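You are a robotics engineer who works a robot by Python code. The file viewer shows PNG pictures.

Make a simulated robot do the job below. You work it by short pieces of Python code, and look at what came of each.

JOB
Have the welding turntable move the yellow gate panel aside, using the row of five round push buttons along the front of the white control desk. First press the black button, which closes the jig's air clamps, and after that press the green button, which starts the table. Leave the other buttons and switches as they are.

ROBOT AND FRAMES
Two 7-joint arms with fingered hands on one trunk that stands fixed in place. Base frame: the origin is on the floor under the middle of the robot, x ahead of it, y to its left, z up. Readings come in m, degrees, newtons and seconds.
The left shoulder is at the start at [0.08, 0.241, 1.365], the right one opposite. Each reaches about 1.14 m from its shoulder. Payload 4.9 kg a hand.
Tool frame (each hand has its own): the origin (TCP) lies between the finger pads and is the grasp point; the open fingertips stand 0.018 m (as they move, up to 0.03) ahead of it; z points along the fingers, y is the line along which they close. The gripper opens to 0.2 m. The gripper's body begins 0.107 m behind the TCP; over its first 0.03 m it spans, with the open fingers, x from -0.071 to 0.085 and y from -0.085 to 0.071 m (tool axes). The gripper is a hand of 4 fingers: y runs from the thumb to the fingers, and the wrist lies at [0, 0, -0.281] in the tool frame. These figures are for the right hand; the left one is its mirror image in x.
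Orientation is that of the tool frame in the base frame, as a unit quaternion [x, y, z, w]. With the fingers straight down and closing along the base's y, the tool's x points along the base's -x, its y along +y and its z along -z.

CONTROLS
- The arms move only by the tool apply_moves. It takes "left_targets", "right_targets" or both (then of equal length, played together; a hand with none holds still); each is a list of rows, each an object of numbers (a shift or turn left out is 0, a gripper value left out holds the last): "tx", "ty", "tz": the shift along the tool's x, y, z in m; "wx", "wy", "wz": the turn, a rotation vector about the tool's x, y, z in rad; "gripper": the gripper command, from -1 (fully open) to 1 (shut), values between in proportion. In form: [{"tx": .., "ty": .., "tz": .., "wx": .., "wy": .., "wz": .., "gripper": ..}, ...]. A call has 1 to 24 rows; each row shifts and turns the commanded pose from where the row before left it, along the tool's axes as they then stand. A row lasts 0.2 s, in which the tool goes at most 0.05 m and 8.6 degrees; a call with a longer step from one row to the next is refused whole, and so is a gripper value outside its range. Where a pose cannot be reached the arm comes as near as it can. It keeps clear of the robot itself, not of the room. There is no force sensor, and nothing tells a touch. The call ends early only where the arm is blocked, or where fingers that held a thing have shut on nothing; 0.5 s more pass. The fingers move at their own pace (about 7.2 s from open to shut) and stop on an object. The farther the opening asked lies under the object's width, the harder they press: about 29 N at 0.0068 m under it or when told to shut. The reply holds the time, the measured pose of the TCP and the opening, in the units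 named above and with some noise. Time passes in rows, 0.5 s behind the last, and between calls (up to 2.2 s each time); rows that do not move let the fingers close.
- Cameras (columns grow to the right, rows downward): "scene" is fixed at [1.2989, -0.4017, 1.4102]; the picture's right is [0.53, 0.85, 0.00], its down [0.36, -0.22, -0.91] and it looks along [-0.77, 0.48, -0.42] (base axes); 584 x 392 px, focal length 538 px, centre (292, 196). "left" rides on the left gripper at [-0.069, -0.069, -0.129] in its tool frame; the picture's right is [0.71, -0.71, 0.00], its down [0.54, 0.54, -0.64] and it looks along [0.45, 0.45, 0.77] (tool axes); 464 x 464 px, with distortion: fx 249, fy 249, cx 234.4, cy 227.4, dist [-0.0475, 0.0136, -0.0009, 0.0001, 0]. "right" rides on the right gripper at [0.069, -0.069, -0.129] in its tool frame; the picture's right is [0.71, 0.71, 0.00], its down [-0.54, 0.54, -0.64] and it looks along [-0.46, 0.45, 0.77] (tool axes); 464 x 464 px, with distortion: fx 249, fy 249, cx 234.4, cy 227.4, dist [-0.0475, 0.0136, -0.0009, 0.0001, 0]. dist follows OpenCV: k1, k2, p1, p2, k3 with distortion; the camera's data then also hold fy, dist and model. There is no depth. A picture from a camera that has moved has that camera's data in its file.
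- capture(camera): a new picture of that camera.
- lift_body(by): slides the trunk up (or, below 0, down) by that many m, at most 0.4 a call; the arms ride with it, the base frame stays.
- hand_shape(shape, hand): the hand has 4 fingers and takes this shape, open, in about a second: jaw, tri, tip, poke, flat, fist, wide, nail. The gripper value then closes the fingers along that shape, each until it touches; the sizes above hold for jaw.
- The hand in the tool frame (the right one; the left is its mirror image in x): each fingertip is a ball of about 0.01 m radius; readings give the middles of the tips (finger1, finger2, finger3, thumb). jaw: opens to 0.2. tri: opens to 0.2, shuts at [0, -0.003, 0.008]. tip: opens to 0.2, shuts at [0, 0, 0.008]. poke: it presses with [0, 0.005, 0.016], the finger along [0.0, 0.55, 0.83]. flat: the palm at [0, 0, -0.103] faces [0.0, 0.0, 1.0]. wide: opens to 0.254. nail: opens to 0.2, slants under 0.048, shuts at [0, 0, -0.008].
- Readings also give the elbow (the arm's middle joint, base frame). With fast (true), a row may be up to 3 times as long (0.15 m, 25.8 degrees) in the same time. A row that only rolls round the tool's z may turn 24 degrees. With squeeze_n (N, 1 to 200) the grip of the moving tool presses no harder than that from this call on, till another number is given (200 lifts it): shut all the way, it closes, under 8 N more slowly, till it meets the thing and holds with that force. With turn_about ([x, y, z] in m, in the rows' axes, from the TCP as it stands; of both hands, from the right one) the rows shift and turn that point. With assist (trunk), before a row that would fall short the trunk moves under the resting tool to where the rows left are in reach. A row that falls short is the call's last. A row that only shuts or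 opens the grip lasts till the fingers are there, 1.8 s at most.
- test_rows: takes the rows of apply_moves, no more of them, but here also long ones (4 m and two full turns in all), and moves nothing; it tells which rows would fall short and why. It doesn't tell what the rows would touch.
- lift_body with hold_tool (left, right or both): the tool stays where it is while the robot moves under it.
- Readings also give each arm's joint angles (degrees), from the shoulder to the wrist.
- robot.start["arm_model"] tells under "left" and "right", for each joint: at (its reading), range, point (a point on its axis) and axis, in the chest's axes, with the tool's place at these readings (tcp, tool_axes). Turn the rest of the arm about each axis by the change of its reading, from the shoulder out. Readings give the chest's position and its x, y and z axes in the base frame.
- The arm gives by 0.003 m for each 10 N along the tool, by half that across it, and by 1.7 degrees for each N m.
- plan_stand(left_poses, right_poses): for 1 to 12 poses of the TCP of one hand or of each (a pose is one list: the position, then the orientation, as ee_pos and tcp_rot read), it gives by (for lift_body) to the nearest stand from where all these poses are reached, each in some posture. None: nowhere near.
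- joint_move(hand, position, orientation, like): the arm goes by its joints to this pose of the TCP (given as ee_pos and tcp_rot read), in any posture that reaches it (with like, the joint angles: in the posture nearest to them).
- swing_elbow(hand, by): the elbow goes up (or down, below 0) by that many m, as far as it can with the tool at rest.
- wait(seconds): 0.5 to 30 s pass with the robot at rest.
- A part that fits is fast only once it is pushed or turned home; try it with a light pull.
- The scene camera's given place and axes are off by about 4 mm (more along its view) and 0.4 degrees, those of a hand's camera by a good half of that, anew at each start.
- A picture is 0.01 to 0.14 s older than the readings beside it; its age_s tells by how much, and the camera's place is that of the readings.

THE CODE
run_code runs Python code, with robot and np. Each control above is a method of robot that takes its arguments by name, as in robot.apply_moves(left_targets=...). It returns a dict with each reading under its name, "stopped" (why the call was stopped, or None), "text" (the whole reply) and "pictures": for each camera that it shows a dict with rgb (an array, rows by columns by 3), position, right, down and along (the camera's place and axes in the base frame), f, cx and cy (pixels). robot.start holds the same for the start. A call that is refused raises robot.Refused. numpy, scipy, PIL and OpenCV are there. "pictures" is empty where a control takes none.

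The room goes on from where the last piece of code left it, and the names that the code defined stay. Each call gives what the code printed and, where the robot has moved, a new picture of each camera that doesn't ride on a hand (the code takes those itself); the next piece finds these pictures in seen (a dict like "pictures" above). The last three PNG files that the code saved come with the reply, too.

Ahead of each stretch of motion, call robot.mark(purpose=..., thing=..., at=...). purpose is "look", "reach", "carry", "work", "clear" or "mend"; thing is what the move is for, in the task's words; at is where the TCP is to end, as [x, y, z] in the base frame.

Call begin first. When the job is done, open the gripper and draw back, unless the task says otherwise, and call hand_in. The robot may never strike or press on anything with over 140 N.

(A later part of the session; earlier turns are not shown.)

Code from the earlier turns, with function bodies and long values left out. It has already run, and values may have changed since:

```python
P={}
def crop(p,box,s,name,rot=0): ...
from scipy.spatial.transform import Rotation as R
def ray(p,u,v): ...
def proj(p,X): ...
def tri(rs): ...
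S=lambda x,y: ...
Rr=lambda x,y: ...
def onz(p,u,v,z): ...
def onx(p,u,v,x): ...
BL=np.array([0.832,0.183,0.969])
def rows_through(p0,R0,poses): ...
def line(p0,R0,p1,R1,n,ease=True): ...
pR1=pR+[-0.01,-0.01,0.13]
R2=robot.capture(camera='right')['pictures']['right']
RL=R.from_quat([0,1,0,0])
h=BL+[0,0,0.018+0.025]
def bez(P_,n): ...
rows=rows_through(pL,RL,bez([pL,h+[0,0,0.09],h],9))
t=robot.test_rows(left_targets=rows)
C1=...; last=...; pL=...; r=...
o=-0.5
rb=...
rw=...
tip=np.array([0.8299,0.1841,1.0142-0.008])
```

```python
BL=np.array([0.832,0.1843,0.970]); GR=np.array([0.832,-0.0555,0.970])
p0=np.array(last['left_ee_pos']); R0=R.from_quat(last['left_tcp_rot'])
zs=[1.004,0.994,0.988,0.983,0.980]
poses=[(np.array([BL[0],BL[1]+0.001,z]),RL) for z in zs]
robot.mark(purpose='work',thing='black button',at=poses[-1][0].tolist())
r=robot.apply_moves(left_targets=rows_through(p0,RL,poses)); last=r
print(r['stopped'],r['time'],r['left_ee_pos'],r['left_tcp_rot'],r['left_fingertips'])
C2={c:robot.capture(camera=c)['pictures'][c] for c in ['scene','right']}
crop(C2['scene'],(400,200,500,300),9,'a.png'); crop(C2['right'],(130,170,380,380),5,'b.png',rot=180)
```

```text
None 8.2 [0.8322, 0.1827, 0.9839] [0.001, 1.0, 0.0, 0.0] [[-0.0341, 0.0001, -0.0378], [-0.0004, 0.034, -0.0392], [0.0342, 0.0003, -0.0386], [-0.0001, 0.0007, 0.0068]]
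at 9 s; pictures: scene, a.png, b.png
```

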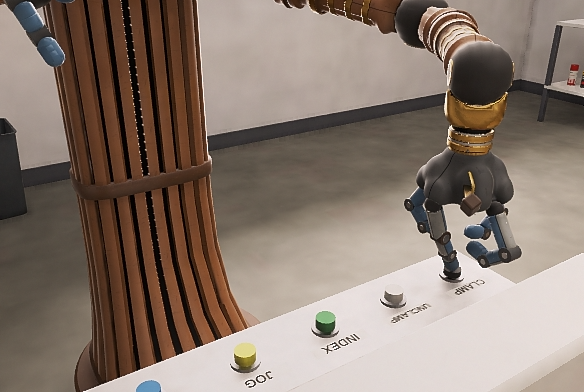

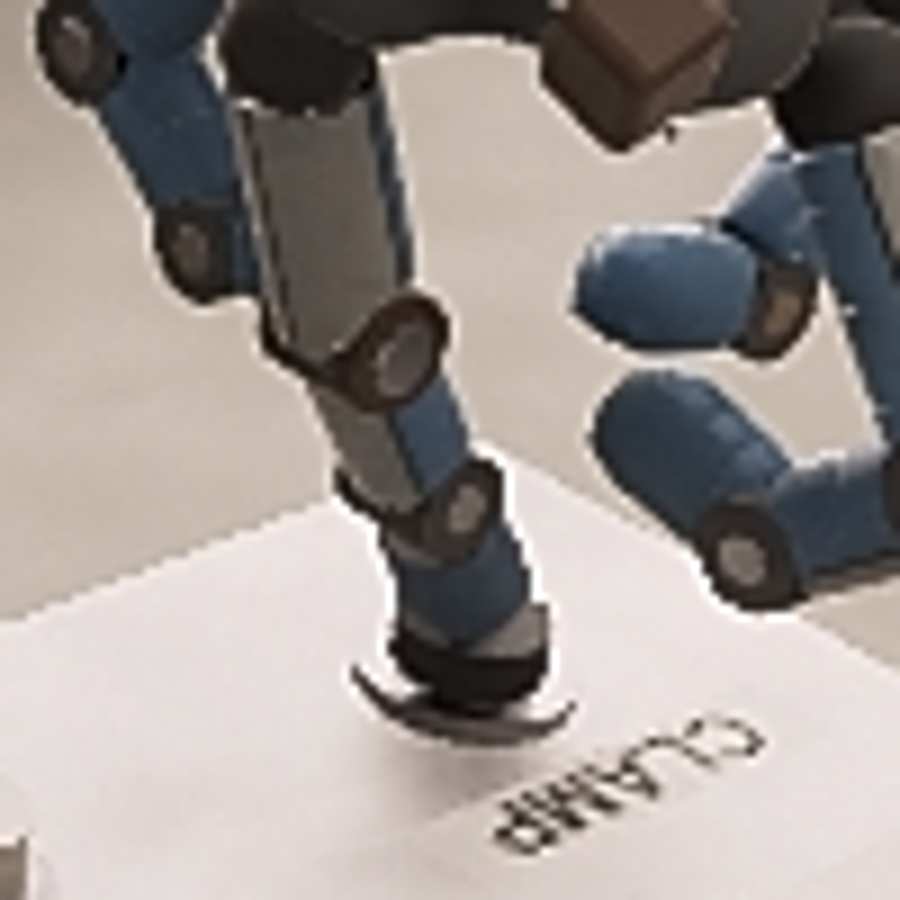

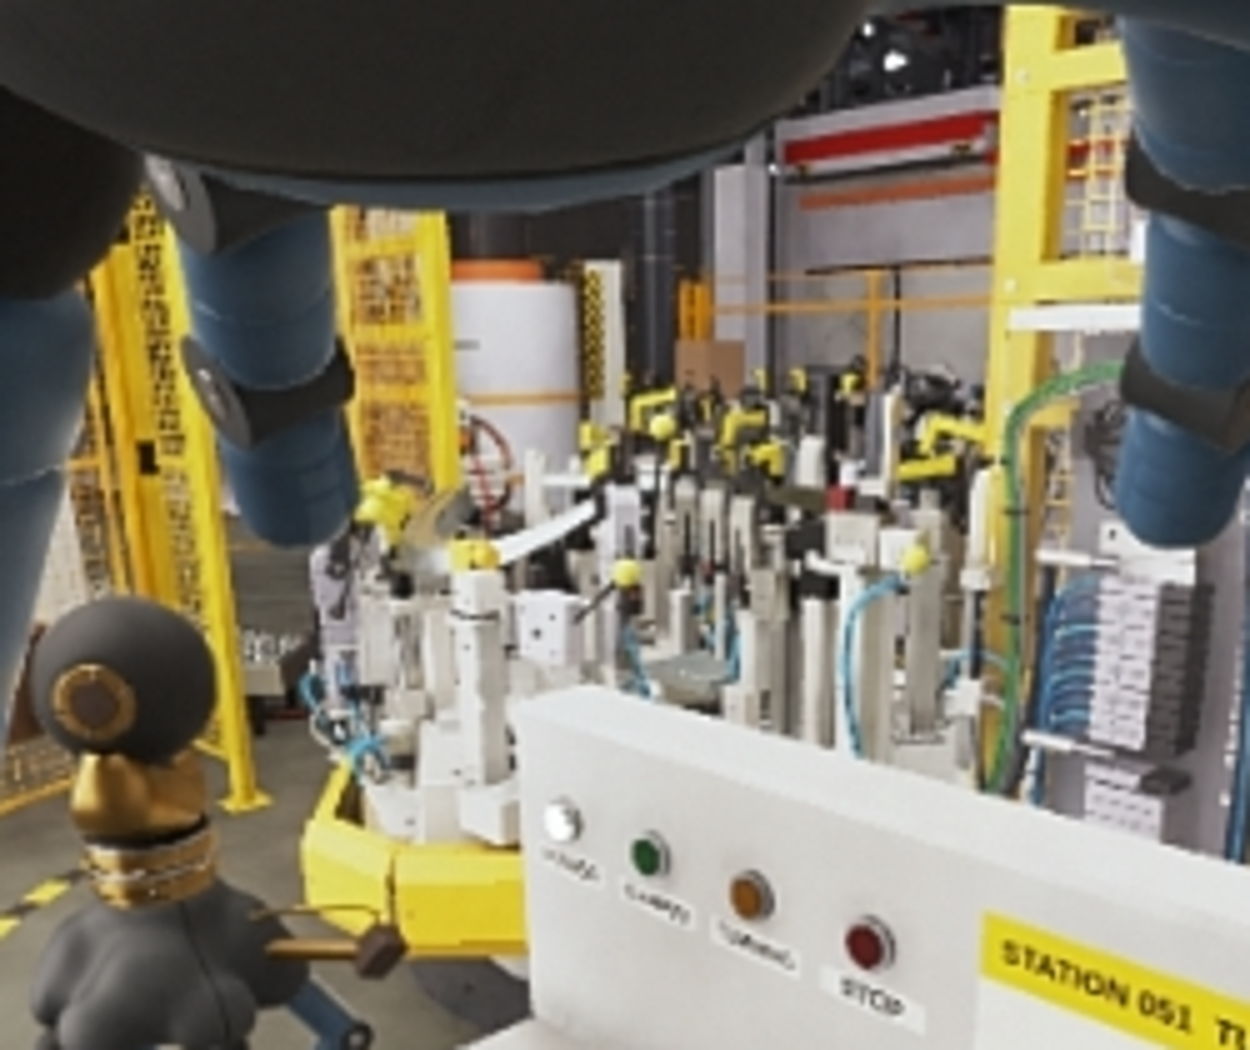

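```python
C3=robot.capture(camera='right')['pictures']['right']; crop(C3,(130,170,380,380),4,'c.png',rot=180)
pL=poses[-1][0]
h=GR+[0,0.001,0.018+0.022]
path=bez([pL,pL+[0,0,0.075],pL+[0,-0.03,0.075],h+[0,0.02,0.05],h],10)
rows=rows_through(pL,RL,path)
print(np.array([q for q,_ in path]).round(3))
t=robot.test_rows(left_targets=rows); print(t['text'])
if 'every row is in reach' in t['text']:
    robot.mark(purpose='reach',thing='green button',at=h.tolist())
    r=robot.apply_moves(left_targets=rows); last=r; pL=h
    print(r['stopped'],r['time'],r['left_ee_pos'],r['left_tcp_rot'],r['left_fingertips'])
    C4={c:robot.capture(camera=c)['pictures'][c] for c in ['left','right']}
    crop(C4['left'],(0,0,464,464),2,'left.png'); crop(C4['right'],(130,170,380,380),4,'b.png',rot=180)
```

```text
[[ 0.832  0.185  0.994]
 [ 0.832  0.179  1.018]
 [ 0.832  0.156  1.039]
 [ 0.832  0.12   1.047]
 [ 0.832  0.081  1.049]
 [ 0.832  0.042  1.047]
 [ 0.832  0.006  1.042]
 [ 0.832 -0.024  1.033]
 [ 0.832 -0.046  1.021]
 [ 0.832 -0.054  1.01 ]]
every row is in reach
left fingertips at the last pose, as now bent (base frame): [[0.866, -0.056, 1.046], [0.832, -0.022, 1.047], [0.798, -0.056, 1.047], [0.832, -0.055, 1.001]]
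None 11.3 [0.8326, -0.0545, 1.009] [0.0, 1.0, 0.001, -0.002] [[-0.0341, 0.0001, -0.0378], [-0.0004, 0.034, -0.0392], [0.0342, 0.0003, -0.0386], [-0.0002, -0.0007, 0.0077]]
at 11 s; pictures: scene, c.png, left.png, b.png
```

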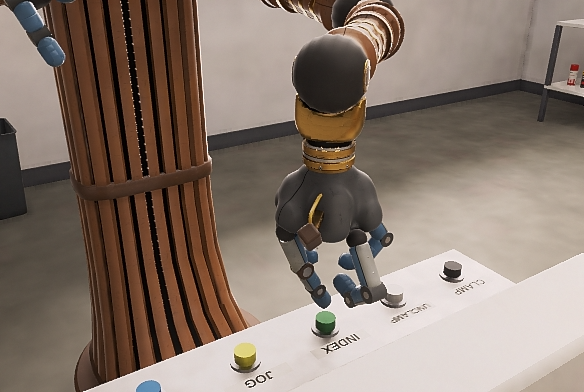

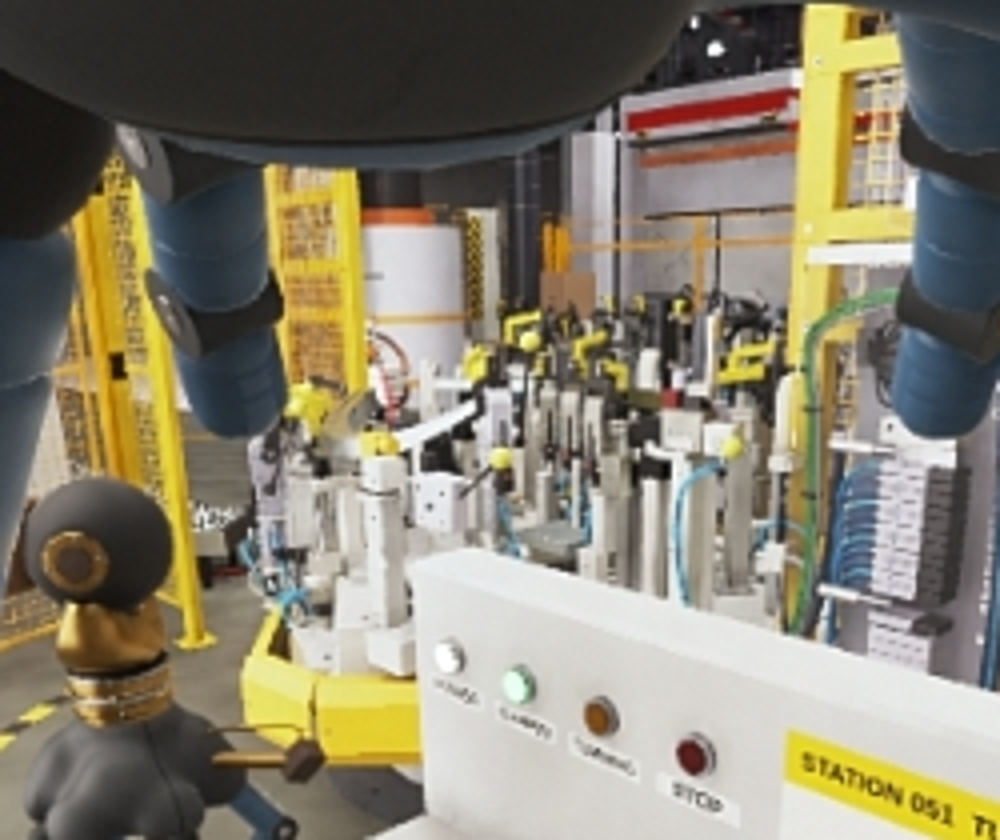

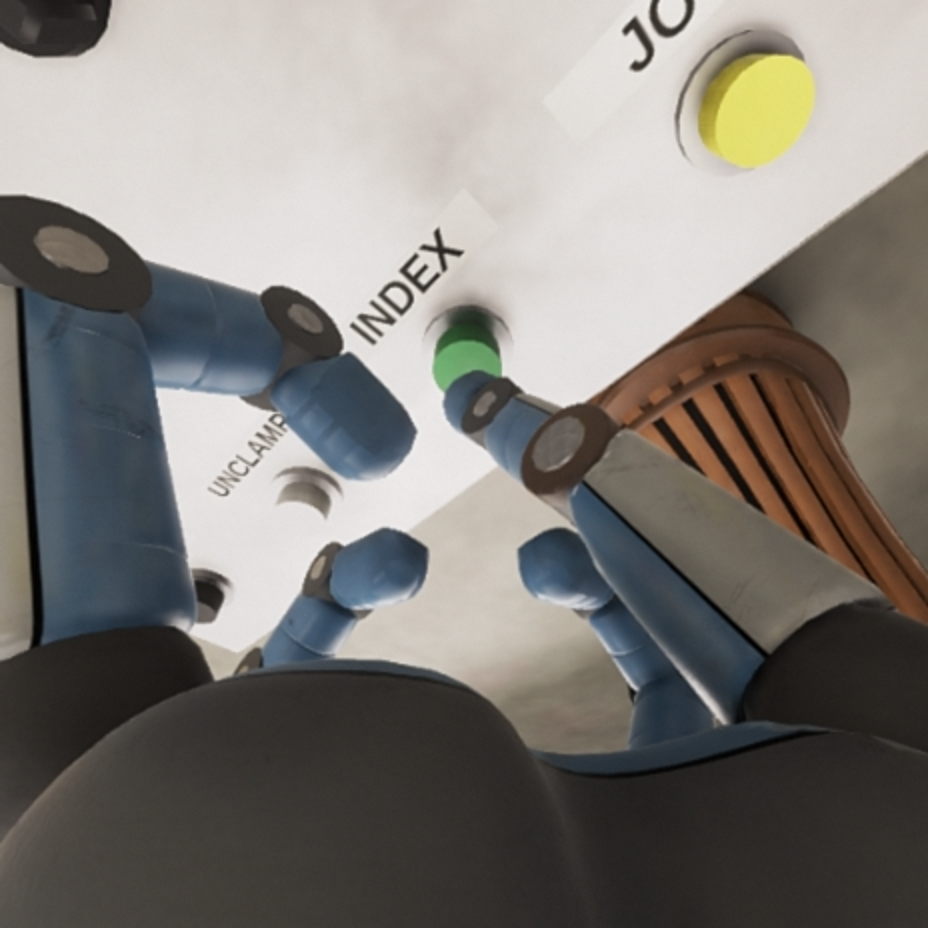

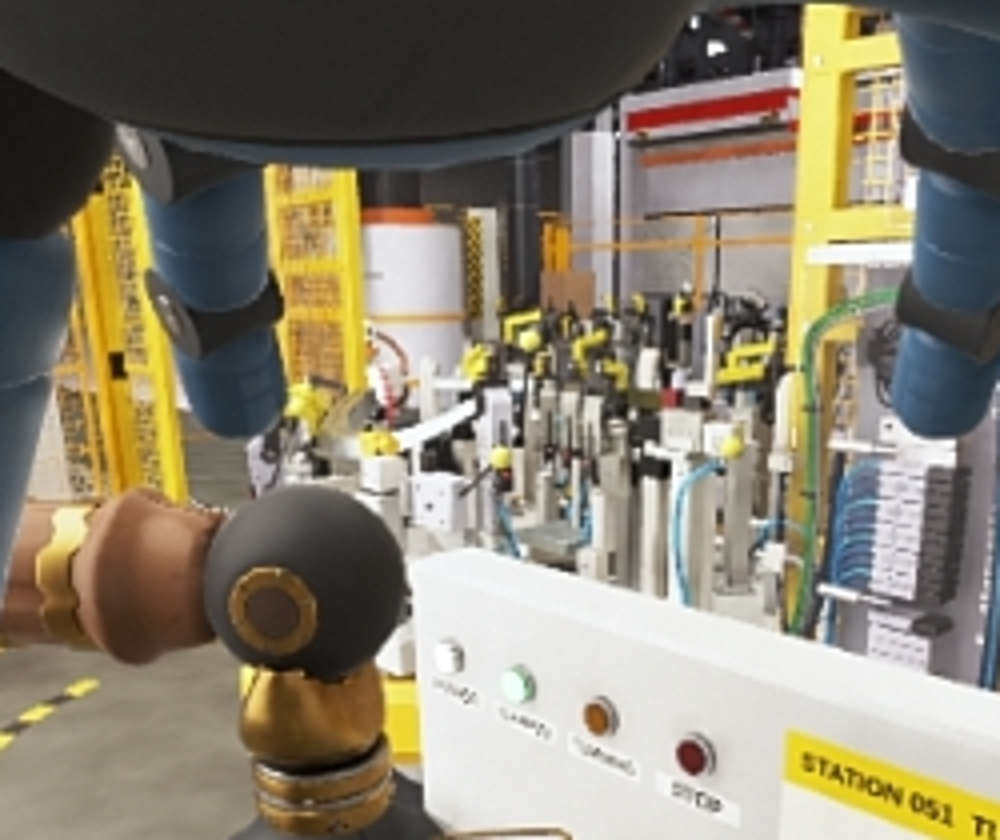

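```python
g=onz(C4['left'],467/2-.5,368/2-.5,0.970); print('green',g)
assert np.linalg.norm(g-GR)<0.005
poses=[(np.array([pL[0],pL[1],z]),RL) for z in [1.002,0.994,0.988,0.983,0.980]]
robot.mark(purpose='work',thing='green button',at=poses[-1][0].tolist())
r=robot.apply_moves(left_targets=rows_through(pL,RL,poses)); last=r; pL=poses[-1][0]
print(r['stopped'],r['time'],r['left_ee_pos'],r['left_tcp_rot'],r['left_fingertips'])
C5={c:robot.capture(camera=c)['pictures'][c] for c in ['scene','right']}
crop(C5['scene'],(275,255,375,355),8,'a.png'); crop(C5['right'],(130,170,380,380),4,'b.png',rot=180)
```

```text
green [ 0.83224936 -0.05550271  0.97      ]
None 12.7 [0.8327, -0.0598, 0.9825] [0.001, 1.0, -0.001, 0.0] [[-0.0341, 0.0001, -0.0378], [-0.0004, 0.034, -0.0392], [0.0342, 0.0003, -0.0386], [-0.0001, 0.0016, 0.0065]]
at 13 s; pictures: scene, a.png, b.png
```

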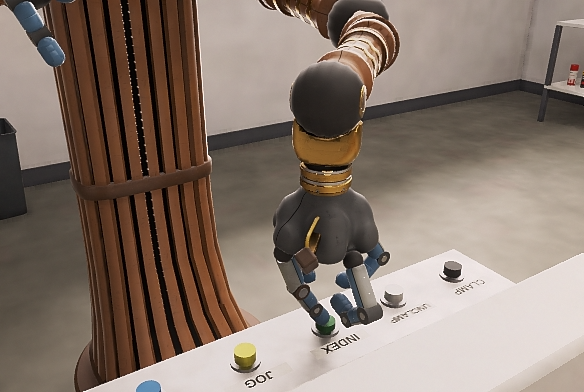

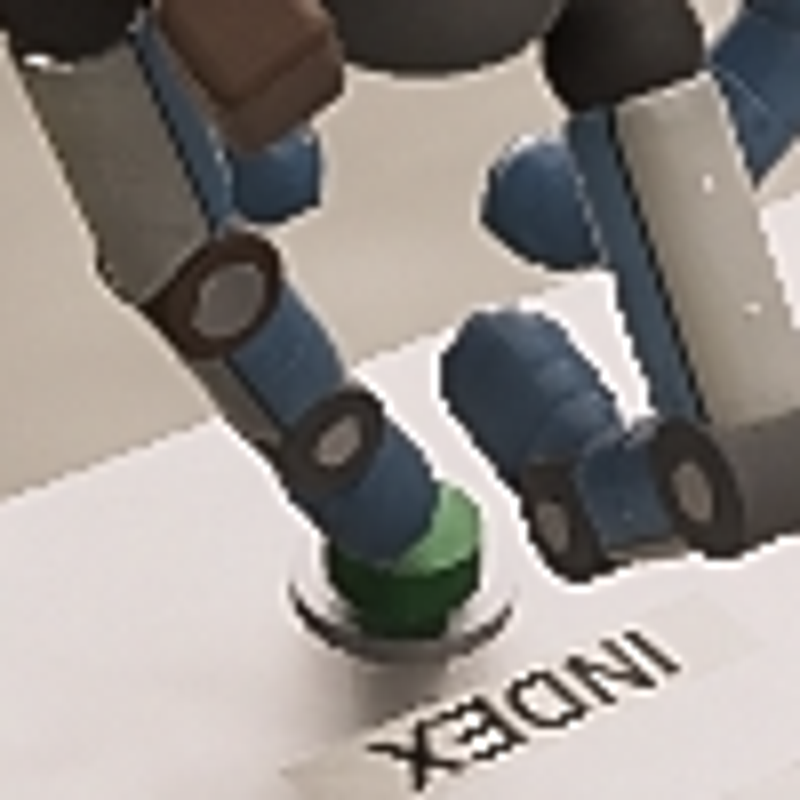

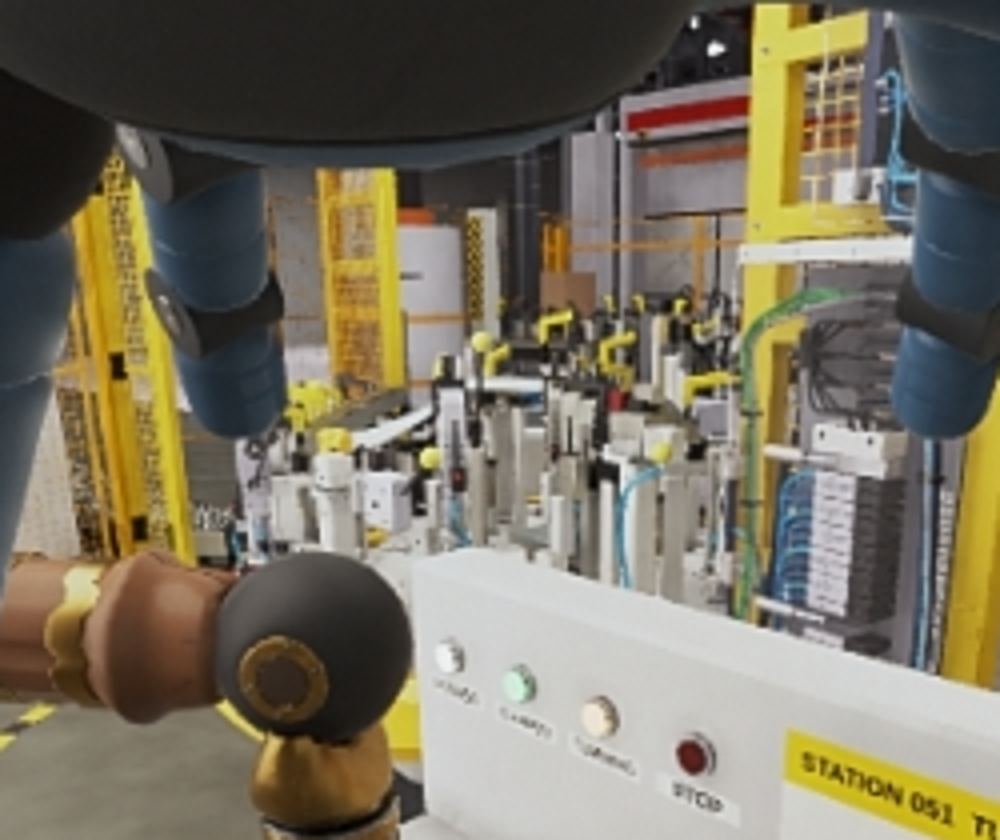

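```python
e=np.array([0.72,0.10,1.15])
rows=rows_through(pL,RL,bez([pL,pL+[0,0,0.12],e],8))
for q in rows[3:]: q['gripper']=-1
t=robot.test_rows(left_targets=rows); print(t['text'])
if 'every row is in reach' in t['text']:
    robot.mark(purpose='clear',thing='green button',at=e.tolist())
    r=robot.apply_moves(left_targets=rows); last=r; pL=e
    print(r['stopped'],r['time'],r['left_ee_pos'],r['left_opening'],r['left_fingertips'])
    C6=robot.capture(camera='right')['pictures']['right']; crop(C6,(0,0,464,464),2,'b.png',rot=180)
```

```text
every row is in reach
left fingertips at the last pose, as now bent (base frame): [[0.754, 0.098, 1.187], [0.72, 0.132, 1.188], [0.686, 0.098, 1.188], [0.72, 0.099, 1.141]]
None 17.7 [0.7204, 0.0982, 1.1488] 0.0 [[-0.0341, 0.0001, -0.0378], [-0.0004, 0.034, -0.0392], [0.0342, 0.0003, -0.0386], [-0.0005, -0.0001, 0.008]]
at 18 s; pictures: scene, b.png
```

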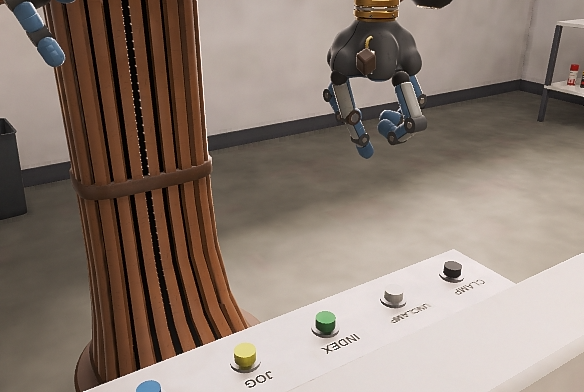

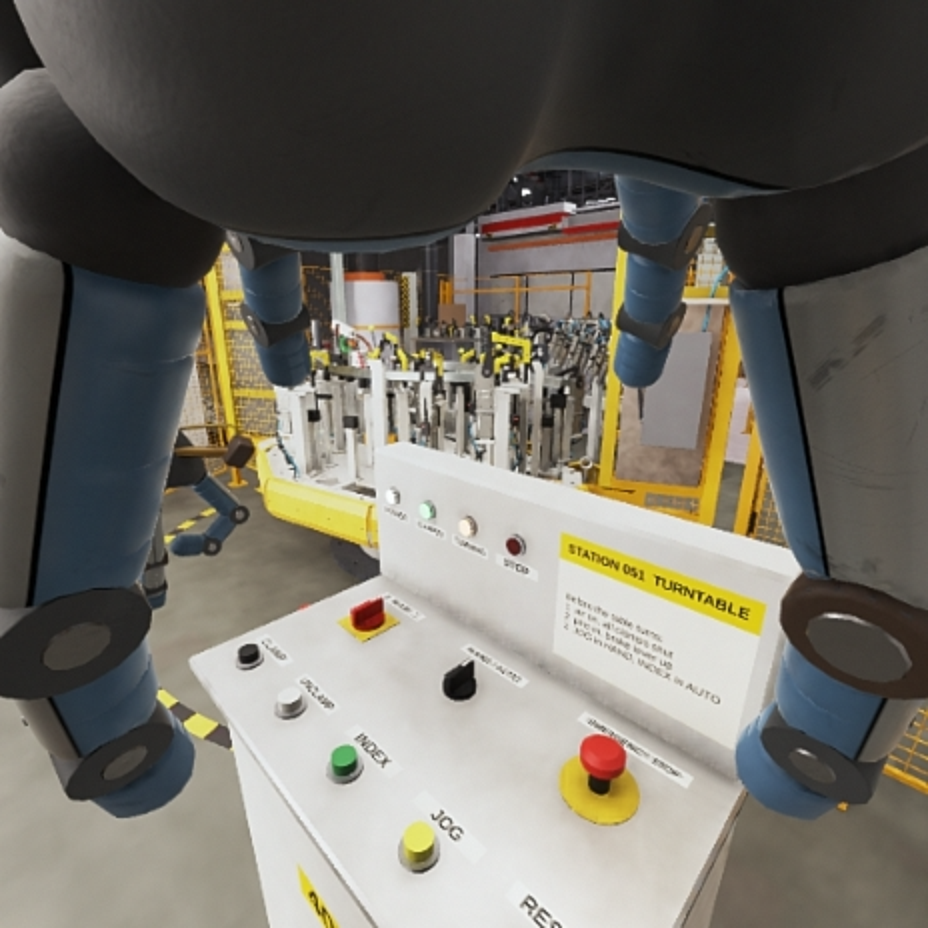

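```python
r=robot.hand_shape(shape='jaw',hand='left'); print(r['time'],r['left_opening'])
C7=robot.capture(camera='right')['pictures']['right']; crop(C7,(60,170,380,380),3,'a.png',rot=180)
r=robot.wait(seconds=1.0); print(r['time'],r['left_opening'])
C8=robot.capture(camera='right')['pictures']['right']; crop(C8,(0,0,464,464),2,'b.png',rot=180)
```

```text
20.0 0.1879
21.2 0.1999
at 21 s; pictures: scene, a.png, b.png
```

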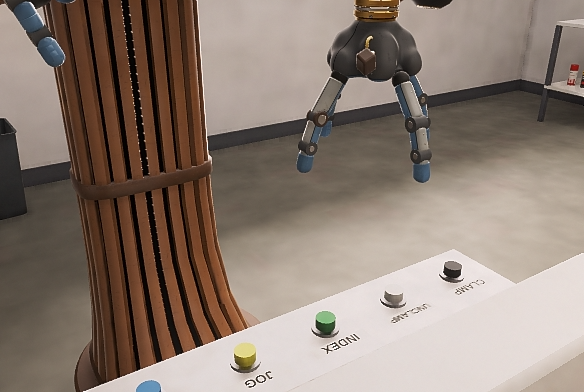

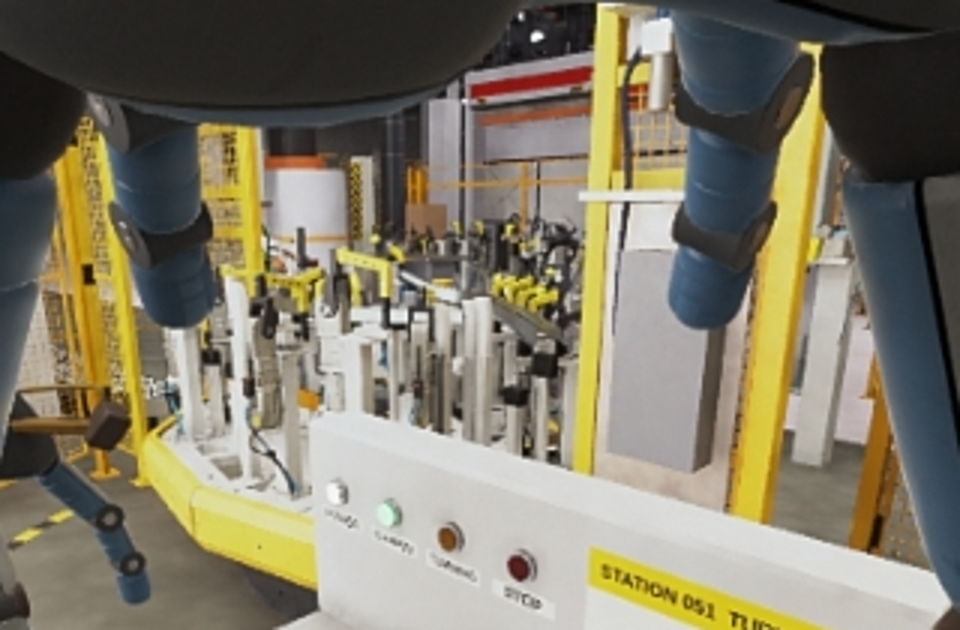

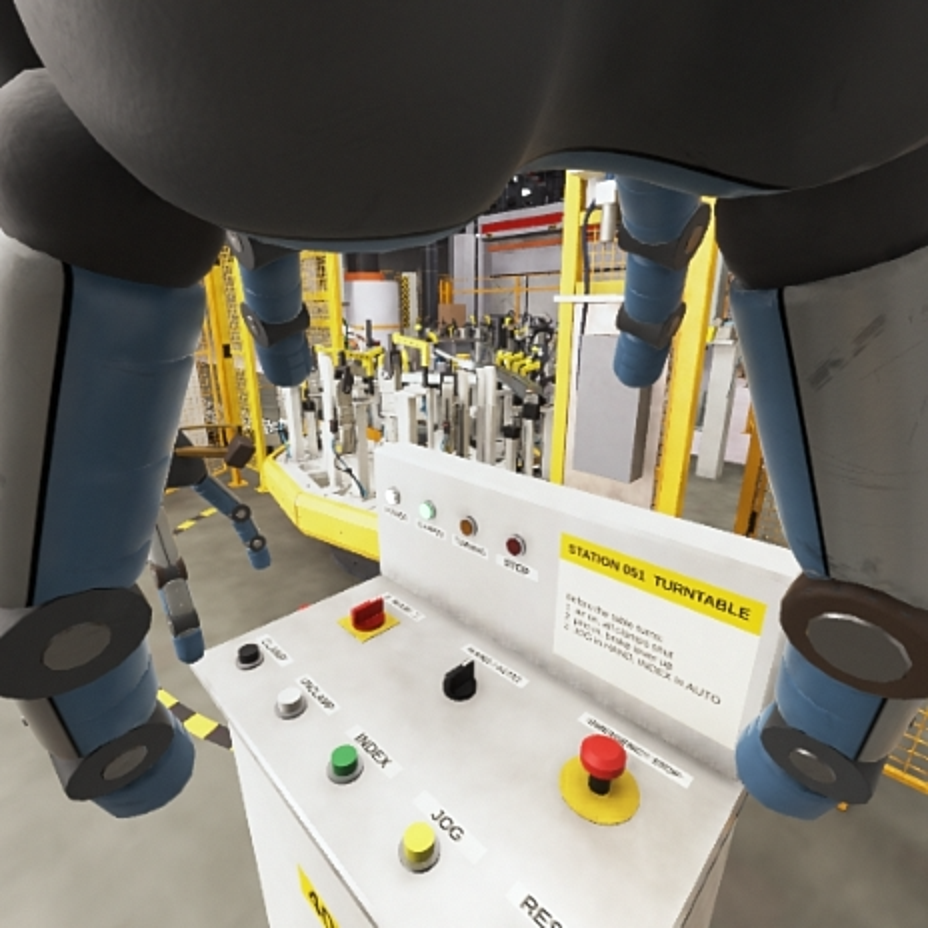

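Request:
hand_in()

```text
Handed in.
```

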